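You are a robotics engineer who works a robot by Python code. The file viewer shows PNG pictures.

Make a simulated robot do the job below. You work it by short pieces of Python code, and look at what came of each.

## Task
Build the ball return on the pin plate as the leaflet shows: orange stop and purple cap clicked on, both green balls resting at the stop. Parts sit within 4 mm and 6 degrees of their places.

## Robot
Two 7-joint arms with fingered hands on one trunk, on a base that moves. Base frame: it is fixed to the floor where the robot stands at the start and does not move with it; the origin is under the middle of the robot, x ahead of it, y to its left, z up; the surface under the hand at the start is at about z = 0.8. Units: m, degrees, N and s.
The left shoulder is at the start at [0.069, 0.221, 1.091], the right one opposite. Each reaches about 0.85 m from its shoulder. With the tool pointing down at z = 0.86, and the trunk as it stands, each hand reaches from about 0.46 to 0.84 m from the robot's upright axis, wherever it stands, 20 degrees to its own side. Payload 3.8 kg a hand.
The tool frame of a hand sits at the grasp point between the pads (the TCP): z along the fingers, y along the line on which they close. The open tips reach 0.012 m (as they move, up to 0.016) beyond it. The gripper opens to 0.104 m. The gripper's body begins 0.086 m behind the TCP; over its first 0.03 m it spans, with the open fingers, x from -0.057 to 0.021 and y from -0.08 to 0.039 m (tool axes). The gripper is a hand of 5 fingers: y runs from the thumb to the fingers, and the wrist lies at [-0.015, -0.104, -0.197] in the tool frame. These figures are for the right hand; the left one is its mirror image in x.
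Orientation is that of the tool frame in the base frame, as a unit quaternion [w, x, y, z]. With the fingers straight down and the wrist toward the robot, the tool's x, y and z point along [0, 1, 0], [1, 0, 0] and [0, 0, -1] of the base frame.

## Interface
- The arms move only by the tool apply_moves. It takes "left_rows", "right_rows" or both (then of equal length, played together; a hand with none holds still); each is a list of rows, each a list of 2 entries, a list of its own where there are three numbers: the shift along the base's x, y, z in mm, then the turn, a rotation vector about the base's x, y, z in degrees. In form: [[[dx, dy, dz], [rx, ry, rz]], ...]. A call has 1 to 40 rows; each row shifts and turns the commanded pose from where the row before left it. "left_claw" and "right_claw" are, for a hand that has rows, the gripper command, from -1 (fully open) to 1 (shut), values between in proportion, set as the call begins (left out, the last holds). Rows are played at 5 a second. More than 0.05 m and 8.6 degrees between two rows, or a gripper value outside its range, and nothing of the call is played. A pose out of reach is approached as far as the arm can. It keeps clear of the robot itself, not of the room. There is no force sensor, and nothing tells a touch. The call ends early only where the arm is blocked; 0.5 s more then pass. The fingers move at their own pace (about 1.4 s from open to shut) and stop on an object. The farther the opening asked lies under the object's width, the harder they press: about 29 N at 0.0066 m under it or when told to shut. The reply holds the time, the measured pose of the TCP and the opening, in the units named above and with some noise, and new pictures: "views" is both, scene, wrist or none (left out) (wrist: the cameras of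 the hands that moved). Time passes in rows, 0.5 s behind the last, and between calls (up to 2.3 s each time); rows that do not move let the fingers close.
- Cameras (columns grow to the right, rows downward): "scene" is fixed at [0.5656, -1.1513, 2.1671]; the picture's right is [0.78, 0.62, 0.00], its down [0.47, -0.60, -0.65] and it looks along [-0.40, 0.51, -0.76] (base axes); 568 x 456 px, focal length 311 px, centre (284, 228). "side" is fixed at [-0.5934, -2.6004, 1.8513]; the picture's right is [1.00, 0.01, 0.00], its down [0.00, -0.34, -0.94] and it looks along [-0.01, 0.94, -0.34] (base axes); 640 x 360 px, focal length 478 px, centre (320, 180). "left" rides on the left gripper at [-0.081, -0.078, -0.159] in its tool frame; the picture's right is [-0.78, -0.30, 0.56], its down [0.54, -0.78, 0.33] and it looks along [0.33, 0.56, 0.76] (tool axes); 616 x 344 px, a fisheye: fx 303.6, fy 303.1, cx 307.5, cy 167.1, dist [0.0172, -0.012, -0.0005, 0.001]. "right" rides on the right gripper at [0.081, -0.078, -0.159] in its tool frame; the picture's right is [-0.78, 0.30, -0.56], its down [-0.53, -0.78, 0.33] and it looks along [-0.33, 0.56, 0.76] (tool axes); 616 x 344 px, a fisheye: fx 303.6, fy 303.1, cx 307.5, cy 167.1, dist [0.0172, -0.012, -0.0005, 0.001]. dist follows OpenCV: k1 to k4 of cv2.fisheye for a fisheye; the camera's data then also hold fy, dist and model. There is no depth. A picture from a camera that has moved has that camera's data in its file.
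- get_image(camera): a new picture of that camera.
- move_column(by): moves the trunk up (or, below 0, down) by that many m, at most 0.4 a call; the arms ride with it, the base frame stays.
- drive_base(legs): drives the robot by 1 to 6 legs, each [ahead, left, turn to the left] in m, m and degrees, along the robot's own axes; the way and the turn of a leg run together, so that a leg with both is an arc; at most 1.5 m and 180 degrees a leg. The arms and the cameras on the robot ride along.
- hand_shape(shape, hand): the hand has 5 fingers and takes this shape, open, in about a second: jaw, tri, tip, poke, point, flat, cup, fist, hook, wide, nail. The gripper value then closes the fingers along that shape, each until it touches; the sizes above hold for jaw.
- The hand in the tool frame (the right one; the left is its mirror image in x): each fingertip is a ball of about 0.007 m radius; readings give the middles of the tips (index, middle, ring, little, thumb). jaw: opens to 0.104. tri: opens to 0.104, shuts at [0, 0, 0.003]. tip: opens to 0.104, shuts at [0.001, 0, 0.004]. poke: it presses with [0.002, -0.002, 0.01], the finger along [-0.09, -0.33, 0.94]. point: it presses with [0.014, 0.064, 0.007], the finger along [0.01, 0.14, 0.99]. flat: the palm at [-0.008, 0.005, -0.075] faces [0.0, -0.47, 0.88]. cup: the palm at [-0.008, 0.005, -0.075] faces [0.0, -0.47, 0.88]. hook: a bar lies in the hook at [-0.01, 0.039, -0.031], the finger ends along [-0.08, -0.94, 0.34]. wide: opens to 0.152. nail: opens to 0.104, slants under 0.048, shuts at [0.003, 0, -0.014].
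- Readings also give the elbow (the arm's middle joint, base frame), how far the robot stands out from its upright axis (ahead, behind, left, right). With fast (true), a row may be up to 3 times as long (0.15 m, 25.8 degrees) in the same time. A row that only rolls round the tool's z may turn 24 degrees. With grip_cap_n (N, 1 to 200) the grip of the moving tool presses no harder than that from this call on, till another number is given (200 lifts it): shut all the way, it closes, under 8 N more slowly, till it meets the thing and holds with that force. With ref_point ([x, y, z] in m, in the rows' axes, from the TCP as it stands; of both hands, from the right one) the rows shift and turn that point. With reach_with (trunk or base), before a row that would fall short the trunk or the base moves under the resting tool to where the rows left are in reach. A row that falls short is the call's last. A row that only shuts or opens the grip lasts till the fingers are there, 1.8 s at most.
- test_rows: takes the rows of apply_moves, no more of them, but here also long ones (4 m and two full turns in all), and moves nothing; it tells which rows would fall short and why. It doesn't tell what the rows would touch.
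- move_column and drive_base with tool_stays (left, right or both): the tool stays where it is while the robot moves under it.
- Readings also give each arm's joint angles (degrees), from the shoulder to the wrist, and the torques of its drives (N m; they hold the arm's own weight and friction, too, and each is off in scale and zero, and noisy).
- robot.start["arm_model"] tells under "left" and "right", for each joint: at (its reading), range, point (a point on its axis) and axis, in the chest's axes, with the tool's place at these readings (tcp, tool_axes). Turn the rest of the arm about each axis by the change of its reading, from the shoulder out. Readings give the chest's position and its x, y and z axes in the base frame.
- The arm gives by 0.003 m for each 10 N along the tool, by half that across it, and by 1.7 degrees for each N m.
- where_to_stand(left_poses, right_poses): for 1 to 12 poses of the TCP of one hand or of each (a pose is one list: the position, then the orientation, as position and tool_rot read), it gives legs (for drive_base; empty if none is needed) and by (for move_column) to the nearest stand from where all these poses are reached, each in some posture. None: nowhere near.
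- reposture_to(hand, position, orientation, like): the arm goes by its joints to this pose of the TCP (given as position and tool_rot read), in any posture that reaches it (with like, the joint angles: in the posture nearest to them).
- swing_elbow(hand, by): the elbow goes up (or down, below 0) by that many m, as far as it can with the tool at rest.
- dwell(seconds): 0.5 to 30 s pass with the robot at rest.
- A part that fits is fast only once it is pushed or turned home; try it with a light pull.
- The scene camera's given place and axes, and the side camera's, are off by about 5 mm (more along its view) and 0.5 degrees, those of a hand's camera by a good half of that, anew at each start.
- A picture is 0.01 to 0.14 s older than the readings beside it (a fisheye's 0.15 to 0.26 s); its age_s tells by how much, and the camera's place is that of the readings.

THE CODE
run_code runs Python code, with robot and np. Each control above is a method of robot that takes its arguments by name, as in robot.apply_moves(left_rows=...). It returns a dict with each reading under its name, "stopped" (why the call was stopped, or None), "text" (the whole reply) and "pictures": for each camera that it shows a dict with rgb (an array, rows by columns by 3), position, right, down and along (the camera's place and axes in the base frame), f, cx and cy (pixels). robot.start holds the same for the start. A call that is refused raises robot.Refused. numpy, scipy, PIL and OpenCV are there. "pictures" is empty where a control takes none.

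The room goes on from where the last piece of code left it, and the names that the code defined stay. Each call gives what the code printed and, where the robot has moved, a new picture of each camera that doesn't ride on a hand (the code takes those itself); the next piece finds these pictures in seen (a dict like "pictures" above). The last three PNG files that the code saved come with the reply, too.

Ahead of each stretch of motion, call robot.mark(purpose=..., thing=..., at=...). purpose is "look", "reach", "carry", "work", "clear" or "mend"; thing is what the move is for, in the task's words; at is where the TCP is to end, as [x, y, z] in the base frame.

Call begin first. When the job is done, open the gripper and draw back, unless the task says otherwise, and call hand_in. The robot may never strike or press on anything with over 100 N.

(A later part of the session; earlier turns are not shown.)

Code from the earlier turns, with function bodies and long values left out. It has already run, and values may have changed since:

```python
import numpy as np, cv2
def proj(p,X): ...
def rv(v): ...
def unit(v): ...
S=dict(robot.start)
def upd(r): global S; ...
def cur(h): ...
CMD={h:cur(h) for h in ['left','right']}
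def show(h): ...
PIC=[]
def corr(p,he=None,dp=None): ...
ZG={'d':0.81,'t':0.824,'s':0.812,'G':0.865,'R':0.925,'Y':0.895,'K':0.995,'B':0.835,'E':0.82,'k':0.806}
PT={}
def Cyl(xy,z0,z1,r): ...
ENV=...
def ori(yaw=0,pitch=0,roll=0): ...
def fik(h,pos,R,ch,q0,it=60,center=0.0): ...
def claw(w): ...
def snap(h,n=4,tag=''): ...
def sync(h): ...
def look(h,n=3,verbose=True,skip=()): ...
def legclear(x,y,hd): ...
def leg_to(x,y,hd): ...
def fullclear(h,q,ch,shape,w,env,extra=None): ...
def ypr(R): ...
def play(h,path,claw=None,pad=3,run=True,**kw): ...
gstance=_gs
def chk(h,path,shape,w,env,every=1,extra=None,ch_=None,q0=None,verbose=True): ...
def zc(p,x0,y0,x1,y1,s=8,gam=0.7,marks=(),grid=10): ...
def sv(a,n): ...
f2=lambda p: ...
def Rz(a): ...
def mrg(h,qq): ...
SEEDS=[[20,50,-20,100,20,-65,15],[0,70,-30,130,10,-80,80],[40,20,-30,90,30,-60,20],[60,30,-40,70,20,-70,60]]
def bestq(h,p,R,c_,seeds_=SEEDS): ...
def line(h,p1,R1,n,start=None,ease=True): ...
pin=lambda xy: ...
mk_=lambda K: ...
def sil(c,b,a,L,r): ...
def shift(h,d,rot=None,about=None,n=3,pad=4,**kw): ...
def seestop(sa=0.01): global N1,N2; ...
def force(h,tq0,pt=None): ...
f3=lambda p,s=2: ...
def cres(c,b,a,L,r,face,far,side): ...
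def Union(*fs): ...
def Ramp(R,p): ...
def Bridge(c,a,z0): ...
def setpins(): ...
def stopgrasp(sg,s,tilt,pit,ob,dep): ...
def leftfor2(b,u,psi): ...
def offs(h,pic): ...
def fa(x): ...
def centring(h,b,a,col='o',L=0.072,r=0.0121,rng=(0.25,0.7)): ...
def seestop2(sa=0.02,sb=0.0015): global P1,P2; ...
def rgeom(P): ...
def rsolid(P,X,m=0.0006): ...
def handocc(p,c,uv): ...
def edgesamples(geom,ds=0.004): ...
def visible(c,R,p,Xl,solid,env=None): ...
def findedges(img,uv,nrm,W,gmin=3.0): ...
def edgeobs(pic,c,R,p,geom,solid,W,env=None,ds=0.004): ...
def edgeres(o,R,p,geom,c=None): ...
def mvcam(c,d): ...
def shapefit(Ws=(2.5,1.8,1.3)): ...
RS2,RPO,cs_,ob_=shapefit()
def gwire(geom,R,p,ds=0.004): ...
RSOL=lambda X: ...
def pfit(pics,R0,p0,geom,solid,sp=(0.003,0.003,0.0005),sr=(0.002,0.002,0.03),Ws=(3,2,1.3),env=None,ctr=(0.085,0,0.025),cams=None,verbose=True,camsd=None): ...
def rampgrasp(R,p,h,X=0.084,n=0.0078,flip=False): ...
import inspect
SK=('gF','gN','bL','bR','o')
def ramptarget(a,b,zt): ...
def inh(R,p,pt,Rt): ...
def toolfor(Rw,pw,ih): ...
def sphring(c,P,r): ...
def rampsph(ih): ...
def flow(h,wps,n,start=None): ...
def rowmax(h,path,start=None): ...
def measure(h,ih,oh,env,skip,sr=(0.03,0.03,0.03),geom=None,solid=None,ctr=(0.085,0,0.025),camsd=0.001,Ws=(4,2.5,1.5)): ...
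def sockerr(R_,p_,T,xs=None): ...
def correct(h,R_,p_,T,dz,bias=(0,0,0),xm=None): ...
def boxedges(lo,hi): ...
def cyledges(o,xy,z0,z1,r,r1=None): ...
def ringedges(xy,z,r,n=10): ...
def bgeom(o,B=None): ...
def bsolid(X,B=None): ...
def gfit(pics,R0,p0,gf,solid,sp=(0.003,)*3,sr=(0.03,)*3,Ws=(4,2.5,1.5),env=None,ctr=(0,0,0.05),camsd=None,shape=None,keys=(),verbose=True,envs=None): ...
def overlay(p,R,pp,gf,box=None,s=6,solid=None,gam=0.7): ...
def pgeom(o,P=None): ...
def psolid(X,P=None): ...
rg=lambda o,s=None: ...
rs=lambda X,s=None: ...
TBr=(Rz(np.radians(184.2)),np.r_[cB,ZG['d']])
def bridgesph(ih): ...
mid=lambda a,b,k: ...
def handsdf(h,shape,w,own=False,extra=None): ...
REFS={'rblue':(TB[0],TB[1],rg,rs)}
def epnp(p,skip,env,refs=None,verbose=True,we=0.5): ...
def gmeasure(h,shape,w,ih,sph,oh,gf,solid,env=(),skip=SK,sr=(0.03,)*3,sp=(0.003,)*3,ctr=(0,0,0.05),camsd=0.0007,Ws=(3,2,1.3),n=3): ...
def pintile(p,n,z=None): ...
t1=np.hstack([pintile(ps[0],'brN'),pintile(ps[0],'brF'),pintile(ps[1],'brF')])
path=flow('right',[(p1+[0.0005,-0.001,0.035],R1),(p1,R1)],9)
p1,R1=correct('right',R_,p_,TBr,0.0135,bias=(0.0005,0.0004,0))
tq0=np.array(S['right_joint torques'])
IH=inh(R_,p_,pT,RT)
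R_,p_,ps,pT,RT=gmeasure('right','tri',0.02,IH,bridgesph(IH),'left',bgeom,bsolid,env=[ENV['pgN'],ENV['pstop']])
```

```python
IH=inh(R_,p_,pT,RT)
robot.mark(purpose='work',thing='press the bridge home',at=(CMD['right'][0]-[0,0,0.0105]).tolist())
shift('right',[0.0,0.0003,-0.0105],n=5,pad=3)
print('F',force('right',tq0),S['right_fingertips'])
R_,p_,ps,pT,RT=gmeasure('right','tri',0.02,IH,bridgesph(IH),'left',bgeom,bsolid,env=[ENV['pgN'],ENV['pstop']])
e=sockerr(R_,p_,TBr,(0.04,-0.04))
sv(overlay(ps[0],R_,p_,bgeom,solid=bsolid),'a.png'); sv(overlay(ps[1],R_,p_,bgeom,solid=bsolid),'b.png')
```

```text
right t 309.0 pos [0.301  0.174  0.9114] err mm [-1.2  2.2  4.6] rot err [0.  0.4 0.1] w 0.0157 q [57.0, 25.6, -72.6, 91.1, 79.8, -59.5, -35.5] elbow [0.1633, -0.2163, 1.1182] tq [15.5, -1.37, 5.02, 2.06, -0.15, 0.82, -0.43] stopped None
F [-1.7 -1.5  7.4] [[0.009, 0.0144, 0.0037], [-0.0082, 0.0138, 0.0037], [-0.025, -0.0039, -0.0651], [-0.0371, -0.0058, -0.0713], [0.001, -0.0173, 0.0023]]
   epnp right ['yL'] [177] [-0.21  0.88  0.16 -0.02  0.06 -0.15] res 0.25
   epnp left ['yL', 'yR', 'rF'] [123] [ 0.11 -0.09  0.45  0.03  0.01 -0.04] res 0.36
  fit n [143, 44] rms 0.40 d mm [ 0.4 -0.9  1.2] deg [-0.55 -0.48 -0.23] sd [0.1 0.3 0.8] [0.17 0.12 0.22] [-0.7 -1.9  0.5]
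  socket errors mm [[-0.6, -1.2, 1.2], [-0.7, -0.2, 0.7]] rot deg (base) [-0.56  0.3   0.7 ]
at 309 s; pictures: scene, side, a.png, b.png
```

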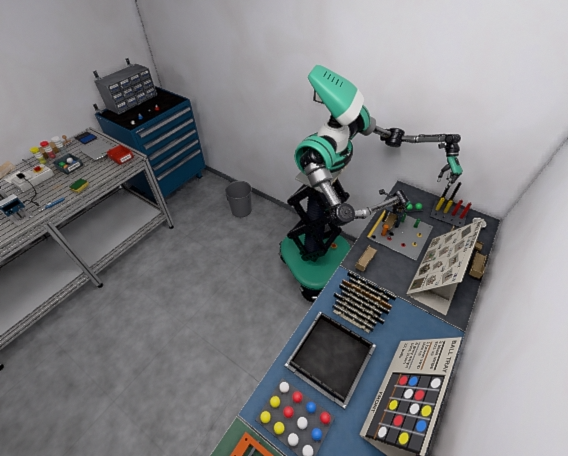

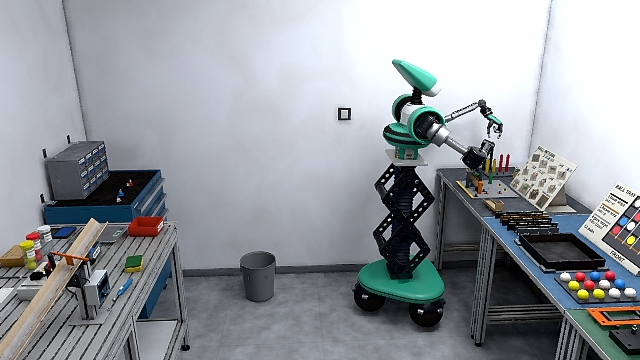

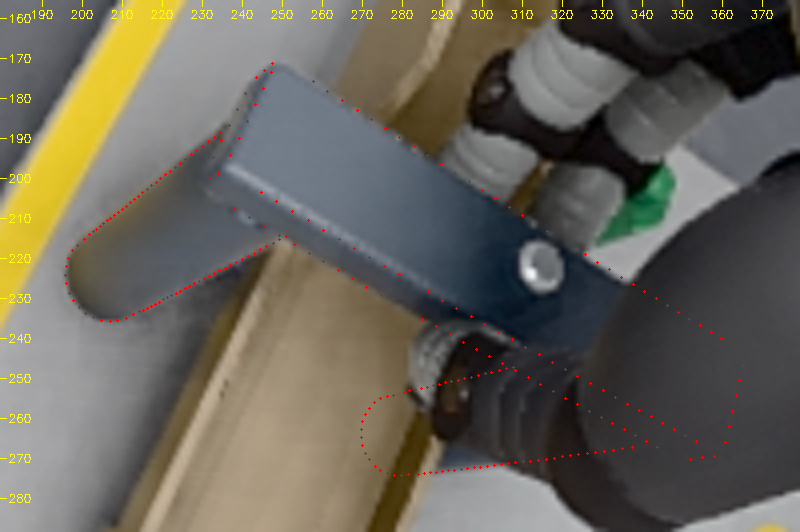

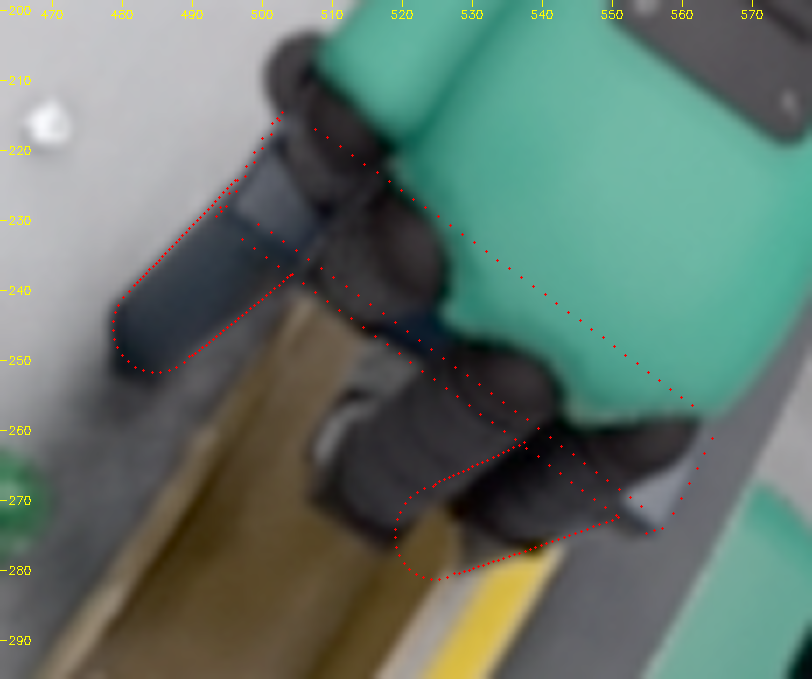

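```python
BRT=(TBr[0],TBr[1]+[-0.0003,-0.0004,0]); ENV['bridge']=Bridge(BRT[1][:2],np.radians(4.2),ZG['d'])
capP=np.array([0.72,0.374,0.813])
tiles=[]
for i,p in enumerate(PIC):
    if 'hand' not in p: continue
    c=corr(p); d=capP-c['position']; uv=proj(c,capP)
    if 20<uv[0]<596 and 20<uv[1]<324 and d@c['along']>0: print(i,p['hand'],p['t'],round(np.linalg.norm(d),2),uv.round(),end=' | ')
print()
print(S['chest position'],S['robot x, y, heading'],gstance(-0.1124,0.085,4.3,0.16)[0])
print(S['left_joint angles'])
for k in ['funnel','funarm','cap','rampA','rampB','support','leafbase','rack']:
    f=ENV[k]; g=np.stack(np.meshgrid(np.arange(0.3,0.9,0.003),np.arange(-0.2,0.65,0.003),np.arange(0.801,1.0,0.004),indexing='ij'),-1).reshape(-1,3); m=f(g)<0
    if m.any(): print(k,g[m].min(0).round(3),g[m].max(0).round(3))
```

```text
2 left 4.8 0.58 [376.  64.] | 3 left 8.6 0.75 [409. 116.] | 5 left 13.9 0.71 [388. 168.] | 7 left 27.1 0.38 [342. 141.] | 8 left 29.0 0.33 [281. 116.] | 9 left 31.3 0.33 [277. 117.] | 10 left 32.8 0.35 [303. 124.] | 11 left 35.3 0.51 [210. 211.] | 12 left 35.3 0.51 [211. 211.] | 13 left 36.1 0.5 [206. 209.] | 14 left 36.1 0.5 [206. 209.] | 15 left 37.4 0.49 [202. 207.] | 16 left 38.6 0.5 [198. 208.] | 17 left 40.4 0.49 [198. 208.] | 18 left 43.7 0.3 [348. 111.] | 19 left 45.2 0.28 [317.  98.] | 20 left 46.6 0.28 [317.  98.] | 21 left 47.8 0.3 [346. 108.] | 22 left 51.9 0.57 [200. 255.] | 23 left 54.8 0.57 [191. 255.] | 24 left 56.4 0.57 [190. 254.] | 25 left 61.7 0.4 [545. 265.] | 26 left 64.0 0.33 [560. 285.] | 30 left 72.4 0.32 [562. 292.] | 31 left 79.7 0.6 [140.  37.] | 32 left 81.0 0.6 [138.  37.] | 33 left 83.3 0.59 [131.  35.] | 34 left 91.5 0.36 [439.  95.] | 35 left 93.6 0.27 [443.  39.] | 37 left 99.2 0.34 [442.  87.] | 41 left 114.7 0.49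 [415. 261.] | 42 right 119.0 0.83 [269.  99.] | 44 right 141.2 0.59 [273.  46.] | 45 right 141.2 0.59 [273.  46.] | 46 right 144.7 0.57 [344.  28.] | 47 right 148.9 0.57 [351.  29.] | 48 right 151.9 0.59 [350.  28.] | 49 right 151.9 0.59 [351.  28.] | 60 right 182.0 0.6 [127. 204.] | 61 right 185.3 0.52 [ 99. 140.] | 62 right 189.7 0.51 [ 97. 135.] | 63 right 192.2 0.55 [104. 146.] | 66 right 207.6 0.7 [444. 200.] | 68 right 208.1 0.7 [444. 200.] | 69 right 218.3 0.68 [397.  84.] | 70 left 218.3 0.55 [279. 189.] | 71 right 218.8 0.68 [397.  84.] | 72 left 218.8 0.55 [279. 189.] | 73 right 220.5 0.68 [400.  82.] | 74 left 220.5 0.55 [279. 189.] | 75 right 223.0 0.68 [407.  81.] | 76 left 223.0 0.55 [278. 189.] | 77 right 223.0 0.68 [407.  81.] | 78 left 223.0 0.55 [278. 189.] | 79 right 226.2 0.74 [412. 113.] | 80 right 227.2 0.74 [412. 113.] | 81 left 227.2 0.55 [278. 189.] | 82 right 230.1 0.78 [410. 143.] | 83 right 233.5 0.78 [416. 142.] | 84 right 235.0 0.78 [405. 145.] | 85 left 235.0 0.55 [278. 189.] | 86 left 239.4 0.56 [ 61. 202.] | 87 right 239.4 0.65 [167. 196.] | 88 left 241.9 0.54 [ 27. 180.] | 89 left 243.1 0.54 [ 27. 180.] | 90 left 244.7 0.54 [ 27. 180.] | 91 left 253.2 0.66 [122. 269.] | 93 left 253.2 0.66 [122. 269.] | 95 left 254.5 0.65 [120. 269.] | 97 left 256.2 0.65 [116. 267.] | 99 left 258.2 0.65 [113. 266.] | 101 left 259.5 0.65 [113. 266.] | 104 left 262.3 0.65 [113. 266.] | 108 left 266.3 0.57 [240. 182.] | 110 left 270.0 0.57 [244. 182.] | 114 left 279.3 0.57 [244. 182.] | 116 left 281.6 0.57 [244. 182.] | 118 left 282.9 0.57 [244. 182.] | 120 left 284.0 0.57 [244. 182.] | 122 left 285.7 0.57 [244. 182.] | 124 left 291.5 0.57 [244. 182.] | 127 right 301.7 0.66 [449. 257.] | 128 left 301.7 0.57 [244. 182.] | 129 right 301.7 0.66 [449. 257.] | 130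 left 301.7 0.57 [243. 182.] | 131 right 304.5 0.64 [465. 257.] | 132 left 304.5 0.57 [243. 182.] | 133 right 305.8 0.63 [473. 262.] | 134 left 305.8 0.57 [244. 182.] | 135 right 307.3 0.63 [475. 259.] | 136 left 307.3 0.57 [244. 182.] | 137 right 309.0 0.63 [478. 259.] | 138 left 309.0 0.57 [243. 182.] | 
[-0.1307, 0.0851, 1.2708] [-0.1121, 0.0848, 4.3] [-0.1271  0.0839  1.2638]
[54.7, 35.6, -26.6, 80.7, 69.2, -83.9, 1.0]
funnel [0.669 0.439 0.801] [0.738 0.508 0.849]
funarm [0.687 0.406 0.801] [0.714 0.541 0.829]
cap [0.714 0.364 0.801] [0.732 0.382 0.825]
rampA [0.6   0.286 0.801] [0.774 0.34  0.865]
rampB [0.759 0.1   0.801] [0.816 0.274 0.865]
support [ 0.582 -0.11   0.801] [0.744 0.148 0.993]
leafbase [ 0.543 -0.197  0.801] [0.765 0.235 0.801]
rack [0.438 0.379 0.801] [0.651 0.565 0.805]
at 309 s; pictures: none, as the robot has not moved
```

```python
T=[]
for i in (8,19,35,26):
    c=corr(PIC[i]); uv=proj(c,[0.715,0.41,0.815]).astype(int); x0=int(np.clip(uv[0]-80,0,616-160)); y0=int(np.clip(uv[1]-60,0,344-120))
    T.append(zc(PIC[i],x0,y0,x0+160,y0+120,4))
sv(np.vstack([np.hstack(T[:2]),np.hstack(T[2:])]),'a.png')
T=[]
for i in (8,19,35,26,18,34):
    c=corr(PIC[i]); uv=proj(c,[0.723,0.373,0.813]).astype(int); x0=int(np.clip(uv[0]-25,0,616-50)); y0=int(np.clip(uv[1]-25,0,344-50))
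    T.append(zc(PIC[i],x0,y0,x0+50,y0+50,8))
sv(np.vstack([np.hstack(T[:3]),np.hstack(T[3:])]),'b.png')
```

```text
at 309 s; pictures: a.png, b.png
```

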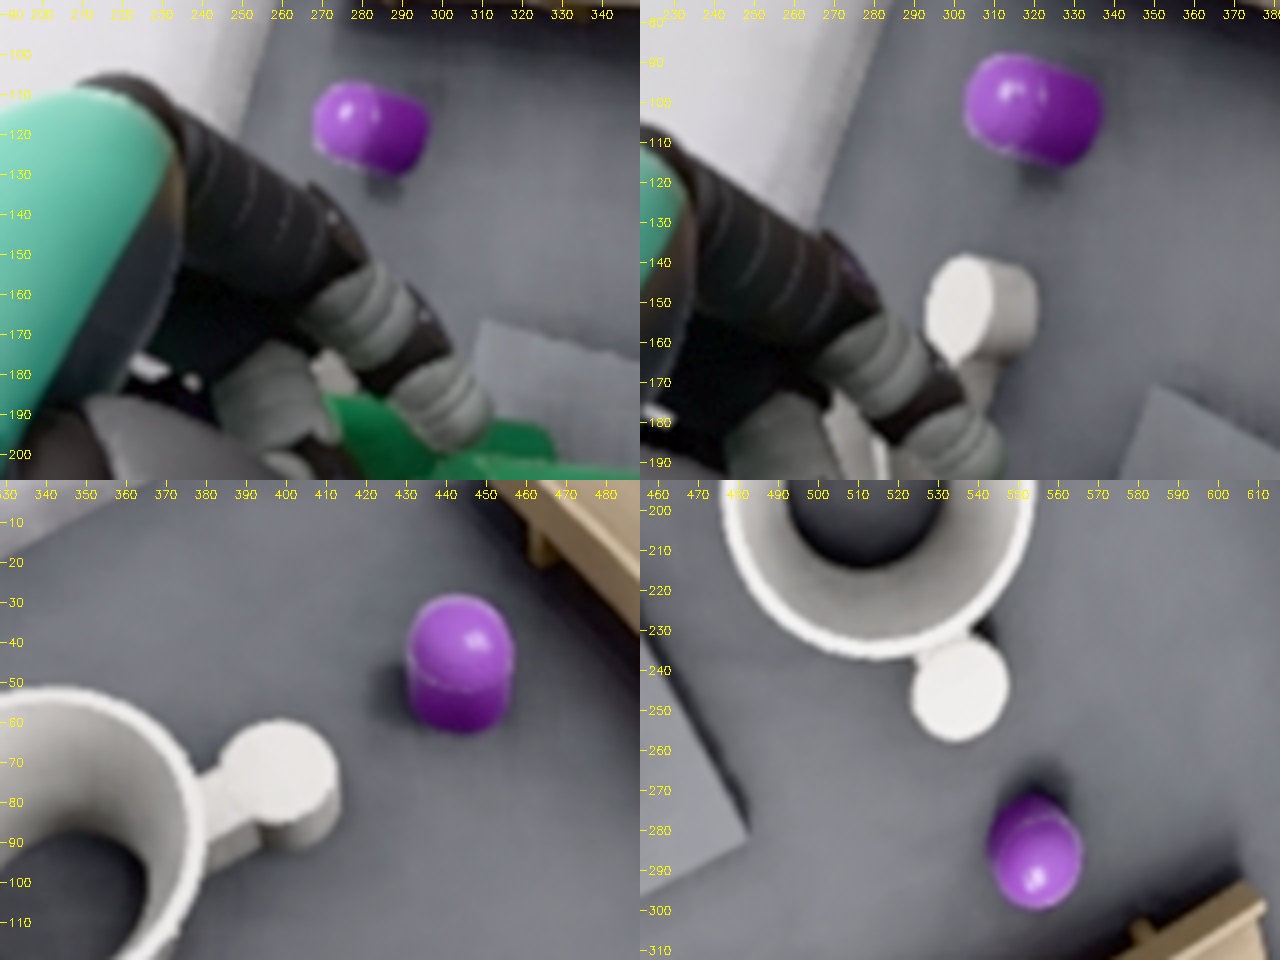

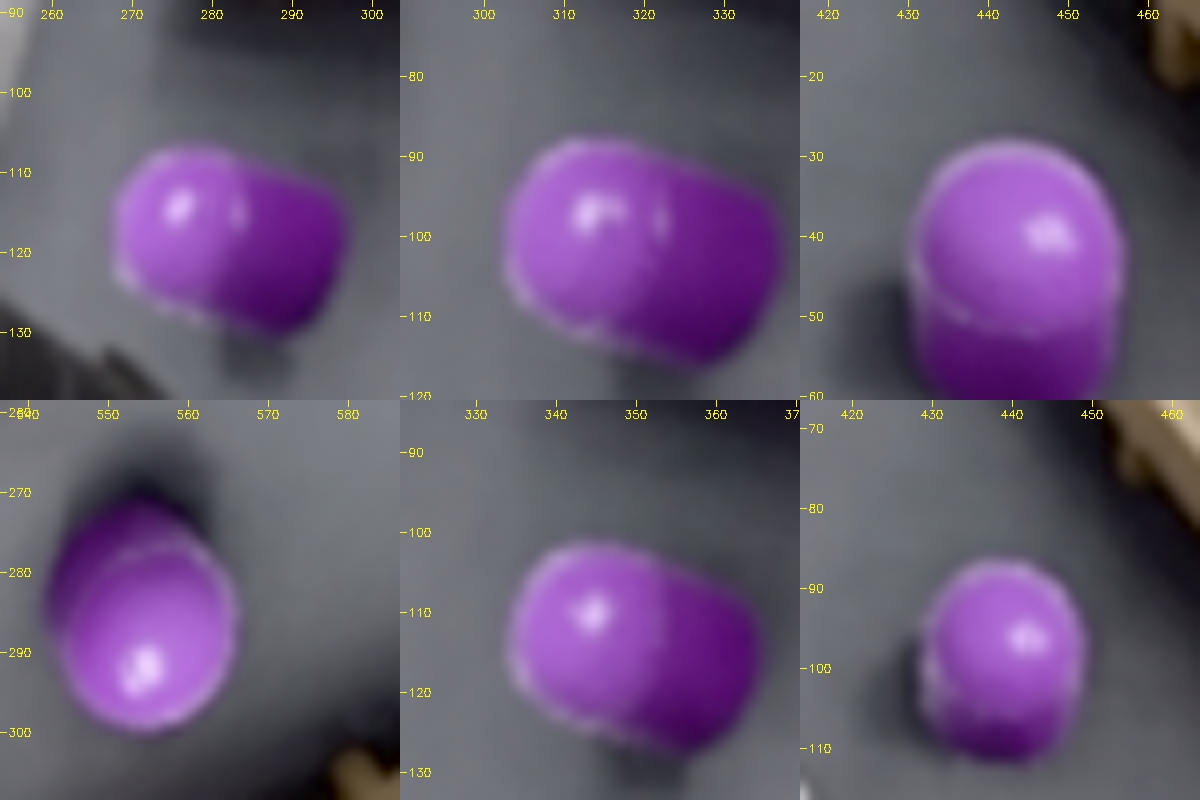

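```python
CS=dict(r=0.011,h=0.02,rs=0.0105,hc=0.02)
def sphedges(o,cen,r,n=14):
    d=o-cen; D=np.linalg.norm(d); d=d/D; a=unit(np.cross(d,[0.01,0.02,1.])); b=np.cross(d,a); k=r/D; t=np.linspace(0,2*np.pi,n+1)[:,None]
    P=cen+r*k*d+r*np.sqrt(1-k*k)/np.cos(np.pi/n)**0.67*(np.cos(t)*a+np.sin(t)*b); return [[P[i],P[i+1]] for i in range(n)]
def cgeom(o,C=None):
    C=C or CS; z=np.zeros(2)
    return np.array(cyledges(o,z,0.001,C['h']-0.001,C['r'])+cyledges(o,z,0.001,C['h']-0.001,C['r'])+ringedges(z,0,C['r'],12)+ringedges(z,C['h'],C['r'],12)+sphedges(o,np.array([0,0,C['hc']]),C['rs']))
def csolid(X,C=None):
    C=C or CS; e=0.0004; rr=np.hypot(X[...,0],X[...,1])
    return ((rr<C['r']-e)&(X[...,2]>e)&(X[...,2]<C['h']-e))|((np.hypot(rr,X[...,2]-C['hc'])<C['rs']-e)&(X[...,2]>C['h']-e))
ids=(19,35,8,26,18,34,37)
Rc,pc=np.eye(3),np.array([0.7225,0.3735,0.8]); C1=dict(CS)
for Ws in ((5,4,3),(3,2,1.5)):
    Rc,pc,ob,C1=gfit([PIC[i] for i in ids],Rc,pc,cgeom,csolid,sp=(0.004,0.004,0.0003),sr=(0.001,)*3,shape=C1,keys=list(CS),camsd=0.0008,Ws=Ws,ctr=(0,0,0.012))
    print(pc,C1)
CS.update({k:float(v) for k,v in C1.items()})
T=[]
for i in ids[:6]:
    c=corr(PIC[i]); uv=proj(c,[0.723,0.373,0.813]).astype(int); x0=int(np.clip(uv[0]-25,0,616-50)); y0=int(np.clip(uv[1]-22,0,344-50))
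    T.append(overlay(PIC[i],Rc,pc,cgeom,(x0,y0,x0+50,y0+50),8,csolid))
sv(np.vstack([np.hstack(T[:3]),np.hstack(T[3:])]),'b.png')
```

```text
fit n [70, 58, 70, 62, 70, 73, 73] rms 0.94 d mm [-5.9  2.4 -0.1] deg [-0.  0.  0.] sd [0.4 0.1 0.3] [0.06 0.06 0.06] [-7.8  4.6 -1.1 -0.4 -0.6 -0.9 -3.   1.9  0.3 -0.1  0.1 -0.7  0.4 -1.   0.1  0.2 -0.1 -0.2  0.1  1.3  0.8 -3.4]
[0.7165 0.3759 0.7999] {'r': np.float64(0.011146468241390196), 'h': np.float64(0.02134454024329845), 'rs': np.float64(0.011315411522520174), 'hc': np.float64(0.016556892937695935)}
  fit n [65, 69, 66, 79, 68, 79, 78] rms 0.39 d mm [-0.   0.1  0.2] deg [-0.01 -0.01  0.  ] sd [0.4 0.1 0.3] [0.06 0.06 0.06] [ 0.6 -0.4  0.5 -0.5 -0.7 -0.9  1.8  1.6  0.2 -0.3  0.  -0.5  0.2 -0.9 -0.  -0.1  0.1 -0.3  0.3 -3.7  0.3 -0.6]
[0.7165 0.376  0.8001] {'r': np.float64(0.011494955611056986), 'h': np.float64(0.017630065387202944), 'rs': np.float64(0.01157674057748475), 'hc': np.float64(0.015921928737680162)}
at 309 s; pictures: b.png
```

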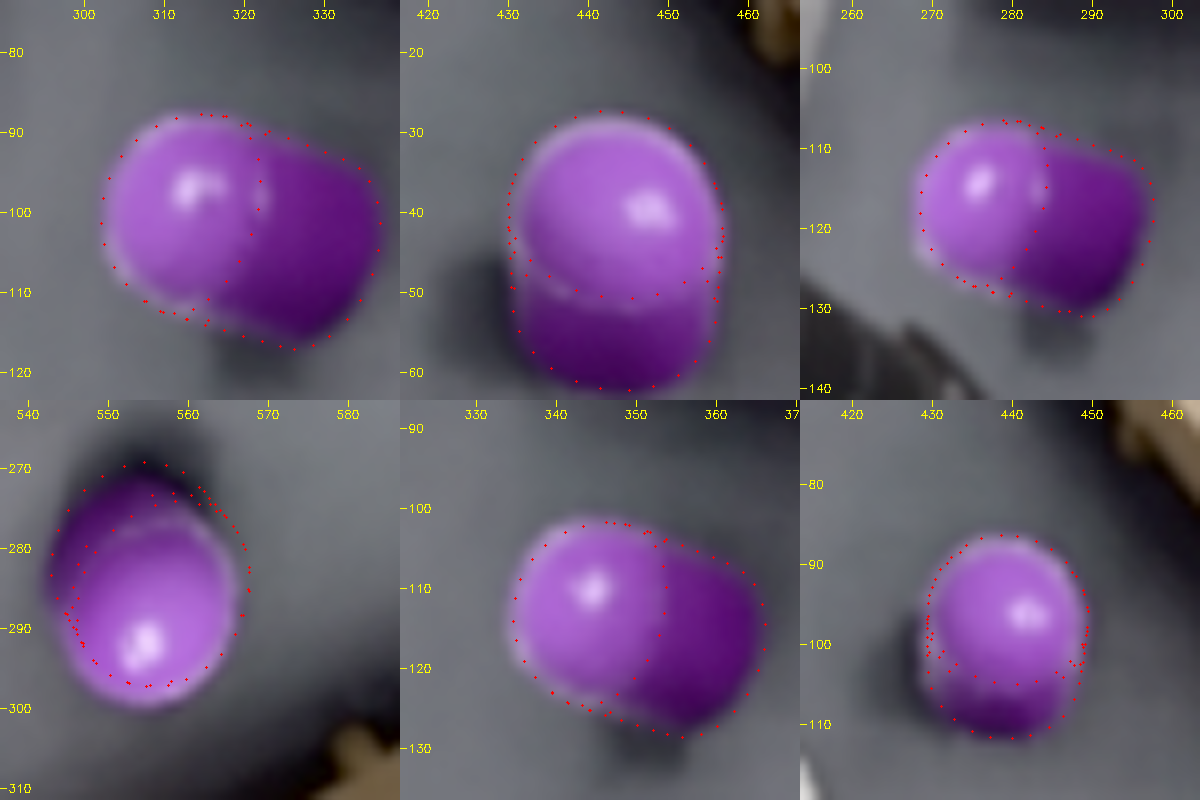

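```python
CAP=pc.copy(); ENV['cap']=Cyl(CAP[:2],0.8,0.8275,0.0115)
TG=ramptarget('gF','gN',ZG['d']+0.055); TY=ramptarget('yR','yL',ZG['d']+0.085); TR=ramptarget('rN','rF',ZG['d']+0.115)
gp=lambda T,X=0.103:rampgrasp(*T,'x',X)[0]
tasks={'capPick':('left',[0.7165,0.376,0.8135],[ori(y,5,0) for y in(-20,0,20)]),
'capPlace':('left',[0.301,0.172,0.93],[ori(y,5,0) for y in(-80,-50,-20,0)]),
'Dpick':('right',gp(RPO['D']),[ori(3,0,0)]),'Dplace':('right',gp(TG),[ori(94,0,0)]),'Dhover':('right',gp(TG)+[0,0,0.07],[ori(94,0,0)]),
'Bpick':('left',gp(RPO['B'],0.12),[ori(4,0,-17)]),'Bplace':('left',gp(TY,0.12),[ori(4,0,-17)]),
'Apick':('left',gp(RPO['A']),[ori(-86,0,0)]),'Aplace':('left',gp(TR),[ori(-86,0,0)]),
'funPick':('left',[0.70,0.474,0.84],[ori(0,0,0)]),'funPlace':('left',[0.309,0.066,1.05],[ori(-41,0,0)]),
'ball':('left',[0.332,0.352,0.825],[ori(y,0,0) for y in(-60,-30,0)])}
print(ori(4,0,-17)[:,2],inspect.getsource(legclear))
def evalst(x,y,hd,dzs=(0,0.06,0.12,0.18,0.24),names=None):
    for n,(h,p,Rs_) in tasks.items():
        if names and n not in names: continue
        o=[]
        for dz in dzs:
            c_=gstance(x,y,hd,dz); b=[(bestq(h,p,R,c_),R) for R in Rs_]; b=[k for k in b if k[0]]
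            if b: k,R=max(b,key=lambda k:k[0][0]); o.append('%5.0f(m%3.0f t%3.0f w%3.0f y%3.0f)'%(k[0],mrg(h,k[1]),k[2]*1000,min(999,k[3]*1000),ypr(R)[0]))
            else: o.append('%26s'%'-')
        print('%-9s'%n,*o)
print(legclear(0.009,0.011,-10)); evalst(0.009,0.011,-10)
```

```text
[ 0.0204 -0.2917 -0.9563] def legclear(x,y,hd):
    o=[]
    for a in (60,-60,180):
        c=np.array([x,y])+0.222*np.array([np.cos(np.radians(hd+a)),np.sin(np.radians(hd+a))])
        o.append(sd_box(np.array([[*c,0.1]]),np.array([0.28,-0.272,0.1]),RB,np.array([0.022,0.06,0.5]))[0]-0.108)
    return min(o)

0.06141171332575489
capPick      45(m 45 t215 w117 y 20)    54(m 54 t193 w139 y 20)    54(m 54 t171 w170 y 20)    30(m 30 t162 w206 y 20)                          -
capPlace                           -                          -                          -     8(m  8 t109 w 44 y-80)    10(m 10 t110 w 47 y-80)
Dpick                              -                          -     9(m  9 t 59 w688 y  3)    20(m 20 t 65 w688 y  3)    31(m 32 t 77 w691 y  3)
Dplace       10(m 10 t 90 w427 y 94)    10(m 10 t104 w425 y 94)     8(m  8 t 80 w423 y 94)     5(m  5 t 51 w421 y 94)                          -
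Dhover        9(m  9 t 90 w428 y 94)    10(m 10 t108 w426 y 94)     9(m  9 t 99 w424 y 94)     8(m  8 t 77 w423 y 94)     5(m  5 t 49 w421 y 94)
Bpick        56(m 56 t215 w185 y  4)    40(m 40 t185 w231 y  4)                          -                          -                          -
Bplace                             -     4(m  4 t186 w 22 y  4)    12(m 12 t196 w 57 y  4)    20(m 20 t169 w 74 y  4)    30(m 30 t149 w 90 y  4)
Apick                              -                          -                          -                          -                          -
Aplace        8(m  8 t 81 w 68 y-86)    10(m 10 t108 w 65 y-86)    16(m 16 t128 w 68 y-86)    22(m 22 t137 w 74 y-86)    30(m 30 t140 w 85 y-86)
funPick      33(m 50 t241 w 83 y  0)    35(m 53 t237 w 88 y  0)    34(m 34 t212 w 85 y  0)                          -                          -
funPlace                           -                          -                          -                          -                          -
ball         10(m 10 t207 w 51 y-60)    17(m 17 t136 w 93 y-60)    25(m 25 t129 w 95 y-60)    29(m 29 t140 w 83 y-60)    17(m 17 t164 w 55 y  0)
at 309 s; pictures: none, as the robot has not moved
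```

```python
import time
tasks['Apick']=('left',gp(RPO['A']),[ori(-86,0,r) for r in (0,20,35)])
tasks['Aplace']=('left',gp(TR),[ori(-86,0,r) for r in (0,20,35)])
tasks['funPlace']=('left',[0.309,0.066,1.05],[ori(-41,0,0),ori(-41,20,0)])
tasks['kO']=('left',[0.274,0.0255,0.98],[ori(y,p,0) for y,p in((-70,0),(-50,0),(-90,0))])
print(ori(-86,0,20)[:,2])
def evalbest(x,y,hd,dzs=(-0.12,-0.04,0.04,0.12,0.2,0.27),names=None):
    out=[]
    for n,(h,p,Rs_) in tasks.items():
        if names and n not in names: continue
        b=[(bestq(h,p,R,gstance(x,y,hd,dz),SEEDS[::2]),R,dz) for R in Rs_ for dz in dzs]; b=[k for k in b if k[0]]
        if b: k,R,dz=max(b,key=lambda k:k[0][0]); out.append('%s %.0f(%.2f,%s)'%(n,k[0],dz,ypr(R).round().astype(int)))
        else: out.append(n+' -')
    print((x,y,hd),'leg %.3f'%legclear(x,y,hd),'\n  ',' | '.join(out))
t0=time.time()
for st in [(-0.112,0.085,4.3),(-0.05,0.06,0),(-0.05,0.02,-5)]:
    evalbest(*st); print(time.time()-t0)
```

```text
[ 0.3412  0.0239 -0.9397]
(-0.112, 0.085, 4.3) leg 0.159 
   capPick - | capPlace 25(0.27,[0 5 0]) | Dpick 48(0.27,[3 0 0]) | Dplace 35(-0.04,[94  0  0]) | Dhover 33(-0.04,[94  0  0]) | Bpick - | Bplace 40(0.12,[  4   0 -17]) | Apick - | Aplace 42(0.20,[-86   0  20]) | funPick - | funPlace 35(0.27,[-41   0   0]) | ball 15(0.27,[0 0 0]) | kO 44(0.20,[-90   0   0])
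10.255427360534668
(-0.05, 0.06, 0) leg 0.101 
   capPick 47(-0.04,[0 5 0]) | capPlace 21(0.27,[0 5 0]) | Dpick 40(0.27,[3 0 0]) | Dplace 29(-0.04,[94  0  0]) | Dhover 28(0.04,[94  0  0]) | Bpick - | Bplace 41(0.20,[  4   0 -17]) | Apick 40(-0.04,[-86   0  35]) | Aplace 50(0.27,[-86   0   0]) | funPick 35(-0.04,[0 0 0]) | funPlace 18(0.27,[-41   0   0]) | ball 8(0.27,[0 0 0]) | kO 35(0.27,[-90   0   0])
21.660197019577026
(-0.05, 0.02, -5) leg 0.104 
   capPick 51(-0.04,[0 5 0]) | capPlace 17(0.27,[0 5 0]) | Dpick 33(0.27,[3 0 0]) | Dplace 15(-0.04,[94  0  0]) | Dhover 14(0.04,[94  0  0]) | Bpick 29(-0.12,[  4   0 -17]) | Bplace 44(0.27,[  4   0 -17]) | Apick 47(-0.04,[-86   0  35]) | Aplace 52(0.27,[-86   0   0]) | funPick 35(-0.12,[0 0 0]) | funPlace 11(0.27,[-41   0   0]) | ball 18(0.12,[-30   0   0]) | kO 28(0.27,[-90   0   0])
33.36404895782471
at 309 s; pictures: none, as the robot has not moved
```

```python
tasks['capPick']=('left',[0.7165,0.376,0.8135],[ori(y,5,r) for y,r in((0,0),(-30,0),(-60,20),(-80,30))])
tasks['capPlace']=('left',[0.301,0.172,0.93],[ori(y,5,r) for y,r in((-80,0),(-50,0),(-20,0),(0,0),(-60,20),(-80,30))])
for st in [(-0.04,0.05,-2)]:
    print(st,legclear(*st)); evalst(*st,dzs=(-0.1,-0.02,0.06,0.14,0.22,0.27))
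```

```text
(-0.04, 0.05, -2) 0.0931149460496838
capPick      41(m 42 t222 w102 y-30)    48(m 52 t203 w119 y  0)    33(m 33 t184 w156 y  0)                          -                          -                          -
capPlace     -7(m  4 t 43 w-18 y-80)   -10(m  2 t 75 w-26 y-80)    -9(m  6 t106 w-23 y-80)    -5(m 16 t125 w-12 y-80)    10(m 10 t 62 w 60 y  0)    18(m 18 t 63 w 67 y  0)
Dpick                              -                          -                          -    14(m 14 t115 w682 y  3)    30(m 30 t117 w680 y  3)    40(m 40 t108 w680 y  3)
Dplace       24(m 24 t 88 w429 y 94)    25(m 25 t135 w427 y 94)    24(m 24 t138 w425 y 94)    20(m 20 t106 w422 y 94)    14(m 14 t 68 w420 y 94)     5(m  5 t 37 w418 y 94)
Dhover       22(m 22 t 68 w428 y 94)    24(m 24 t120 w427 y 94)    24(m 24 t146 w426 y 94)    22(m 22 t125 w423 y 94)    18(m 18 t 94 w421 y 94)    15(m 15 t 73 w420 y 94)
Bpick        26(m 26 t173 w219 y  4)                          -                          -                          -                          -                          -
Bplace        7(m 16 t134 w 18 y  4)    10(m 15 t180 w 26 y  4)    21(m 21 t195 w 52 y  4)    31(m 31 t143 w 82 y  4)    41(m 43 t108 w104 y  4)    37(m 50 t 93 w116 y  4)
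Apick        33(m 33 t217 w121 y-86)    40(m 49 t214 w101 y-86)    30(m 30 t197 w142 y-86)                          -                          -                          -
Aplace       23(m 28 t 59 w 85 y-86)    26(m 26 t109 w 75 y-86)    29(m 29 t152 w 75 y-86)    36(m 38 t179 w 91 y-86)    43(m 47 t159 w107 y-86)    48(m 52 t141 w119 y-86)
funPick      31(m 38 t231 w 77 y  0)    35(m 43 t225 w 88 y  0)                          -                          -                          -                          -
funPlace    -31(m 19 t-79 w 86 y-41)    -9(m  9 t-22 w 69 y-41)     4(m  4 t 29 w 62 y-41)     5(m  5 t 64 w 61 y-41)     9(m  9 t 77 w 62 y-41)    14(m 14 t 79 w 69 y-41)
ball         -2(m 10 t171 w -4 y-60)     2(m  2 t143 w 31 y-30)     5(m 11 t165 w 12 y-30)     1(m 16 t223 w  1 y-60)    -0(m 33 t183 w -1 y  0)     8(m 43 t165 w 20 y  0)
kO          -23(m 16 t-57 w116 y-90)    -2(m 11 t -5 w 99 y-90)    11(m 11 t 39 w 87 y-90)    17(m 17 t 68 w 84 y-90)    25(m 25 t 78 w 90 y-90)    31(m 31 t 79 w 94 y-90)
at 309 s; pictures: none, as the robot has not moved
```

```python
S3=(-0.045,0.04,-2)
p0,R0_=CMD['right']
upR=[(p0+[0,0,0.002],R0_)]*2+[(p0+[0,0,z],R0_) for z in (0.006,0.016,0.03)]
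pathR=upR+flow('right',[(p0+[0,-0.012,0.07],R0_),(np.array([0.30,-0.03,1.035]),ori(45,0,0))],13,start=upR[-1])
env={k:ENV[k] for k in ['bridge','rblue','pstop','rampD','pgN']}
ok,CL,qR=chk('right',pathR[2:],'tri',0.036,env,verbose=False); print(ok,dict(zip(env,(CL.min(0)*1000).round())),qR.round(),rowmax('right',pathR))
def ride(p,R,st0,st1,dz=0):
    Q=rv([0,0,st1[2]-st0[2]]); return Q@(p-[st0[0],st0[1],0])+[st1[0],st1[1],dz],Q@R
st0=S['robot x, y, heading']
envL={k:ENV[k] for k in ['wallL','wallB','leaflet','k1','k2','r1','r2','y1','y2','funnel','funarm','rampA','cap','bench','bridge','pgF','pgN','rblue']}
for dz in (0.06,0.02):
    c1=gstance(*S3,dz)
    pr_,Rr_=ride(*pathR[-1],st0,S3,dz-0.16); o=fik('right',pr_,Rr_,c1,qR); print('R',pr_.round(3),o[1],o[0].round(),(fullclear('right',o[0],c1,'tri',0.036,env)*1000).round())
    pl_,Rl_=ride(*CMD['left'],st0,S3,dz-0.16); o=fik('left',pl_,Rl_,c1,np.array(S['left_joint angles'])); qL1=o[0]; print('L',pl_.round(3),o[1],o[0].round(),dict(zip(envL,(fullclear('left',o[0],c1,'tri',0.104,envL)*1000).round())))
    pgc=np.r_[CAP[:2],0.8135]; Rgc=ori(0,4,0)
    path=flow('left',[(np.array([0.62,0.345,0.96]),ori(-10,4,-5)),(pgc+[-0.005,0,0.05],Rgc),(pgc,Rgc)],16,start=(pl_,Rl_))
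    ok,CL,q=chk('left',path,'tri',0.04,envL,every=5,ch_=c1,q0=qL1); print(ok,dict(zip(envL,(CL.min(0)*1000).round())))
```

```text
True {'bridge': np.float64(7.0), 'rblue': np.float64(13.0), 'pstop': np.float64(61.0), 'rampD': np.float64(198.0), 'pgN': np.float64(54.0)} [ 56.  70. -59. 131.  67. -60.  19.] (np.float64(0.0235), np.float64(5.8))
R [ 0.352 -0.119  0.935] True [ 60.  73. -55. 137.  68. -61.  22.] [250. 195. 170.  69. 324.]
L [0.541 0.227 0.99 ] True [ 57.  39. -23.  89.  70. -86.   5.] {'wallL': np.float64(86.0), 'wallB': np.float64(227.0), 'leaflet': np.float64(31.0), 'k1': np.float64(146.0), 'k2': np.float64(180.0), 'r1': np.float64(212.0), 'r2': np.float64(221.0), 'y1': np.float64(193.0), 'y2': np.float64(221.0), 'funnel': np.float64(251.0), 'funarm': np.float64(245.0), 'rampA': np.float64(129.0), 'cap': np.float64(234.0), 'bench': np.float64(148.0), 'bridge': np.float64(164.0), 'pgF': np.float64(121.0), 'pgN': np.float64(172.0), 'rblue': np.float64(137.0)}
0 True [ 57.  40. -23.  89.  70. -86.   5.] [0.5445 0.2358 0.9899] {}
5 True [ 56.  44. -23.  84.  61. -78.   3.] [0.5917 0.3199 0.9743] {}
10 True [ 66.  33. -30.  55.  45. -62.   0.] [0.6882 0.3709 0.9063] {}
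15 True [ 72.  22. -32.  25.  43. -44.  -7.] [0.7165 0.376  0.8135] {'funnel': 20, 'funarm': 16, 'rampA': 19, 'cap': 8, 'bench': 1}
True {'wallL': np.float64(67.0), 'wallB': np.float64(64.0), 'leaflet': np.float64(39.0), 'k1': np.float64(92.0), 'k2': np.float64(101.0), 'r1': np.float64(67.0), 'r2': np.float64(56.0), 'y1': np.float64(110.0), 'y2': np.float64(102.0), 'funnel': np.float64(20.0), 'funarm': np.float64(16.0), 'rampA': np.float64(19.0), 'cap': np.float64(8.0), 'bench': np.float64(1.0), 'bridge': np.float64(131.0), 'pgF': np.float64(136.0), 'pgN': np.float64(140.0), 'rblue': np.float64(97.0)}
R [ 0.352 -0.119  0.895] True [ 61.  75. -53. 140.  68. -61.  24.] [245. 182. 159.  37. 314.]
L [0.541 0.227 0.95 ] True [ 57.  40. -22.  93.  71. -87.   6.] {'wallL': np.float64(81.0), 'wallB': np.float64(227.0), 'leaflet': np.float64(12.0), 'k1': np.float64(125.0), 'k2': np.float64(160.0), 'r1': np.float64(189.0), 'r2': np.float64(200.0), 'y1': np.float64(159.0), 'y2': np.float64(193.0), 'funnel': np.float64(227.0), 'funarm': np.float64(217.0), 'rampA': np.float64(99.0), 'cap': np.float64(204.0), 'bench': np.float64(102.0), 'bridge': np.float64(151.0), 'pgF': np.float64(87.0), 'pgN': np.float64(149.0), 'rblue': np.float64(120.0)}
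0 True [ 58.  41. -22.  92.  71. -87.   6.] [0.5446 0.2358 0.9516] {}
5 True [ 60.  45. -21.  87.  62. -82.   5.] [0.5923 0.3205 0.9597] {}
10 True [ 70.  36. -29.  61.  46. -68.   3.] [0.6887 0.3711 0.9089] {}
15 True [ 69.  29. -32.  44.  41. -54.   1.] [0.7165 0.376  0.8135] {'funnel': 20, 'funarm': 16, 'rampA': 19, 'cap': 8, 'bench': 1}
True {'wallL': np.float64(63.0), 'wallB': np.float64(64.0), 'leaflet': np.float64(30.0), 'k1': np.float64(79.0), 'k2': np.float64(93.0), 'r1': np.float64(67.0), 'r2': np.float64(56.0), 'y1': np.float64(83.0), 'y2': np.float64(93.0), 'funnel': np.float64(20.0), 'funarm': np.float64(16.0), 'rampA': np.float64(19.0), 'cap': np.float64(8.0), 'bench': np.float64(1.0), 'bridge': np.float64(133.0), 'pgF': np.float64(108.0), 'pgN': np.float64(117.0), 'rblue': np.float64(72.0)}
at 309 s; pictures: none, as the robot has not moved
```

```python
pathR=upR+flow('right',[(p0+[0,-0.012,0.07],R0_),(np.array([0.335,-0.03,1.04]),ori(45,0,0))],13,start=upR[-1])
ok,CL,qR=chk('right',pathR[2:],'tri',0.036,env,verbose=False); print(ok,dict(zip(env,(CL.min(0)*1000).round())),qR.round(),rowmax('right',pathR))
pathL=[CMD['left']]*3+line('left',np.array([0.505,0.435,1.115]),ori(0,6,-8),15)
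ok,CL,qL=chk('left',pathL,'tri',0.06,envL,verbose=False); print(ok,dict(zip(envL,(CL.min(0)*1000).round())),(CL[:,0]*1000).round(),qL.round())
c1=gstance(*S3,0.045)
pr_,Rr_=ride(*pathR[-1],st0,S3,-0.115); o=fik('right',pr_,Rr_,c1,qR); print('R',pr_.round(3),o[1],o[0].round(),(fullclear('right',o[0],c1,'tri',0.036,env)*1000).round())
pl_,Rl_=ride(*pathL[-1],st0,S3,-0.115); o=fik('left',pl_,Rl_,c1,qL); qL1=o[0]; print('L',pl_.round(3),o[1],o[0].round(),dict(zip(envL,(fullclear('left',o[0],c1,'tri',0.04,envL)*1000).round())))
path=flow('left',[(pgc+[-0.02,-0.003,0.09],Rgc),(pgc,Rgc)],16,start=(pl_,Rl_))
ok,CL,q=chk('left',path,'tri',0.04,envL,every=5,ch_=c1,q0=qL1); print(ok,dict(zip(envL,(CL.min(0)*1000).round())))
print(leg_to(*S3))
```

```text
True {'bridge': np.float64(7.0), 'rblue': np.float64(13.0), 'pstop': np.float64(61.0), 'rampD': np.float64(203.0), 'pgN': np.float64(54.0)} [ 58.  66. -59. 124.  70. -61.  15.] (np.float64(0.024), np.float64(5.8))
True {'wallL': np.float64(4.0), 'wallB': np.float64(268.0), 'leaflet': np.float64(199.0), 'k1': np.float64(116.0), 'k2': np.float64(124.0), 'r1': np.float64(176.0), 'r2': np.float64(188.0), 'y1': np.float64(198.0), 'y2': np.float64(199.0), 'funnel': np.float64(286.0), 'funarm': np.float64(313.0), 'rampA': np.float64(237.0), 'cap': np.float64(323.0), 'bench': np.float64(275.0), 'bridge': np.float64(239.0), 'pgF': np.float64(221.0), 'pgN': np.float64(240.0), 'rblue': np.float64(222.0)} [21. 21. 21. 20. 19. 17. 15. 14. 12. 10.  9.  7.  6.  5.  5.  4.  4.  4.] [ 57.  40. -27.  78.  52. -74.  11.]
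R [ 0.387 -0.123  0.925] True [ 62.  69. -54. 131.  70. -63.  19.] [258. 205. 185.  63. 329.]
L [0.607 0.32  1.   ] True [ 59.  45. -23.  89.  54. -78.  15.] {'wallL': np.float64(65.0), 'wallB': np.float64(177.0), 'leaflet': np.float64(71.0), 'k1': np.float64(133.0), 'k2': np.float64(161.0), 'r1': np.float64(152.0), 'r2': np.float64(146.0), 'y1': np.float64(186.0), 'y2': np.float64(171.0), 'funnel': np.float64(187.0), 'funarm': np.float64(187.0), 'rampA': np.float64(123.0), 'cap': np.float64(182.0), 'bench': np.float64(149.0), 'bridge': np.float64(217.0), 'pgF': np.float64(198.0), 'pgN': np.float64(210.0), 'rblue': np.float64(157.0)}
0 True [ 60.  44. -23.  87.  53. -78.  15.] [0.6118 0.3237 0.9978] {}
5 True [ 66.  39. -28.  70.  48. -72.   8.] [0.6623 0.3567 0.9595] {}
10 True [ 69.  31. -32.  51.  41. -60.   4.] [0.7036 0.3742 0.8829] {}
15 True [ 70.  25. -33.  34.  42. -48.  -3.] [0.7165 0.376  0.8135] {'funnel': 20, 'funarm': 16, 'rampA': 19, 'cap': 8, 'bench': 1}
True {'wallL': np.float64(67.0), 'wallB': np.float64(64.0), 'leaflet': np.float64(39.0), 'k1': np.float64(87.0), 'k2': np.float64(98.0), 'r1': np.float64(67.0), 'r2': np.float64(56.0), 'y1': np.float64(98.0), 'y2': np.float64(102.0), 'funnel': np.float64(20.0), 'funarm': np.float64(16.0), 'rampA': np.float64(19.0), 'cap': np.float64(8.0), 'bench': np.float64(1.0), 'bridge': np.float64(132.0), 'pgF': np.float64(158.0), 'pgN': np.float64(129.0), 'rblue': np.float64(84.0)}
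[0.06622070573098524, -0.04616091976856211, -6.3]
at 309 s; pictures: none, as the robot has not moved
```

```python
pl_,Rl_=ride(*CMD['left'],st0,S3,-0.115); o=fik('left',pl_,Rl_,c1,np.array(S['left_joint angles'])); cl=fullclear('left',o[0],c1,'tri',0.04,envL); print(o[1],dict(zip(envL,(cl*1000).round())))
robot.mark(purpose='clear',thing='bridge',at=pathR[-1][0].tolist())
play('right',pathR,claw=claw(0.036),pad=1)
pr=snap('right',3); pl=snap('left',3)
robot.mark(purpose='reach',thing='purple cap',at=pgc.tolist())
before={h:(CMD[h][0]-cur(h)[0]) for h in('left','right')}
r=upd(robot.drive_base(legs=[leg_to(*S3)])); print(r['stopped'],S['robot x, y, heading'],S['chest position'])
for h in('left','right'): sync(h); show(h)
```

```text
True {'wallL': np.float64(84.0), 'wallB': np.float64(227.0), 'leaflet': np.float64(45.0), 'k1': np.float64(137.0), 'k2': np.float64(172.0), 'r1': np.float64(203.0), 'r2': np.float64(213.0), 'y1': np.float64(180.0), 'y2': np.float64(212.0), 'funnel': np.float64(242.0), 'funarm': np.float64(234.0), 'rampA': np.float64(114.0), 'cap': np.float64(222.0), 'bench': np.float64(131.0), 'bridge': np.float64(177.0), 'pgF': np.float64(122.0), 'pgN': np.float64(183.0), 'rblue': np.float64(129.0)}
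right t 313.1 pos [ 0.336  -0.0273  1.0416] err mm [1.  2.7 1.6] rot err [-0.1 -0.1 -0.2] w 0.0348 q [57.7, 64.5, -57.5, 123.4, 69.4, -62.6, 15.3] elbow [0.0756, -0.3734, 1.1999] tq [14.04, 1.44, 6.54, 1.66, -0.15, 0.86, -0.33] stopped None
None [-0.0471, 0.042, -1.4] [-0.0628, 0.0383, 1.2708]
left t 314.7 pos [0.5386 0.2236 1.0914] err mm [-0.4  0.6  1.5] rot err [ 0.1  0.  -0.1] w 0.0355 q [54.8, 35.6, -26.6, 80.7, 69.2, -84.0, 1.0] elbow [0.1957, 0.4137, 1.1407] tq [16.18, 2.55, 6.63, 5.02, 0.46, 0.69, 0.11] stopped None
right t 314.7 pos [ 0.3877 -0.123   1.042 ] err mm [ 0.1 -0.2  1.1] rot err [ 0.1 -0.1 -0. ] w 0.0348 q [57.7, 64.5, -57.5, 123.3, 69.6, -62.5, 15.2] elbow [0.0931, -0.4391, 1.1979] tq [14.32, 1.14, 7.24, 1.46, 0.08, 0.89, -0.42] stopped None
at 315 s; pictures: scene, side
```

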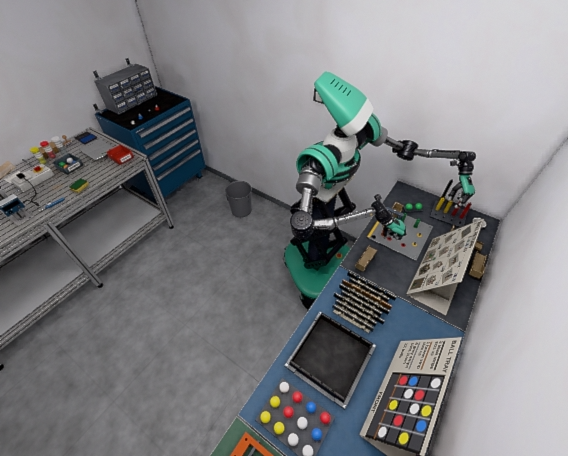

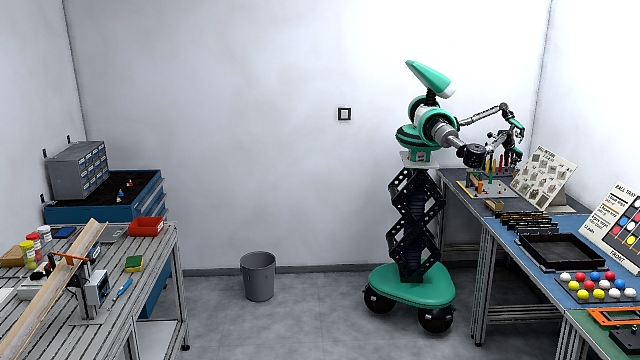

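```python
REFS['bridge']=(BRT[0],BRT[1],bgeom,bsolid)
for p in (pr,pl): epnp(p,SK,[ENV['bridge'],ENV['pstop'],ENV['pgN']],refs={'rblue':REFS['rblue']})
R_,p_,ob,_=gfit([pr,pl],*BRT,bgeom,bsolid,sp=(0.002,)*3,sr=(0.02,)*3,Ws=(2,1.5,1.2),env=[ENV['rblue'],ENV['pstop']],camsd=0.0005)
sockerr(R_,p_,TBr,(0.04,-0.04)); print('top pin',p_+R_@[0,0,0.1053])
sv(overlay(pr,R_,p_,bgeom,solid=bsolid),'a.png'); sv(overlay(pl,R_,p_,bgeom,solid=bsolid),'b.png')
BRF=(R_,p_)
pr2=look('right',skip=SK); pl2=look('left',skip=SK)
sv(np.vstack([f2(pr2),f2(pl2)]),'c.png')
```

```text
epnp right ['yL', 'yR', 'rF', 'rN', 'kO'] [209] [-1.53 -0.69  0.65  0.28 -0.16 -0.11] res 0.31
   epnp left ['yL', 'yR', 'rF', 'rN', 'kI', 'kO'] [201] [-1.03 -0.03  0.61  0.11  0.08  0.02] res 0.36
  fit n [244, 215] rms 0.33 d mm [ 0.2  0.4 -0.3] deg [0.17 0.06 0.28] sd [0.1 0.3 0.4] [0.17 0.13 0.15] [-0.1 -0.2  0.1]
  socket errors mm [[-0.1, 0.0, -0.3], [-0.2, 0.4, -0.4]] rot deg (base) [0.17 0.06 0.28]
top pin [0.3017 0.1729 0.9145]
   pnp ['yL', 'yR', 'rF', 'rN', 'kI', 'kO'] [-0.18 -0.24 -1.35  0.04 -0.09  0.04] res 0.64
   pnp ['yL', 'yR', 'rF', 'rN', 'kI', 'kO'] [-0.06  0.46 -0.92 -0.18  0.09  0.04] res 0.61
at 315 s; pictures: a.png, b.png, c.png
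```

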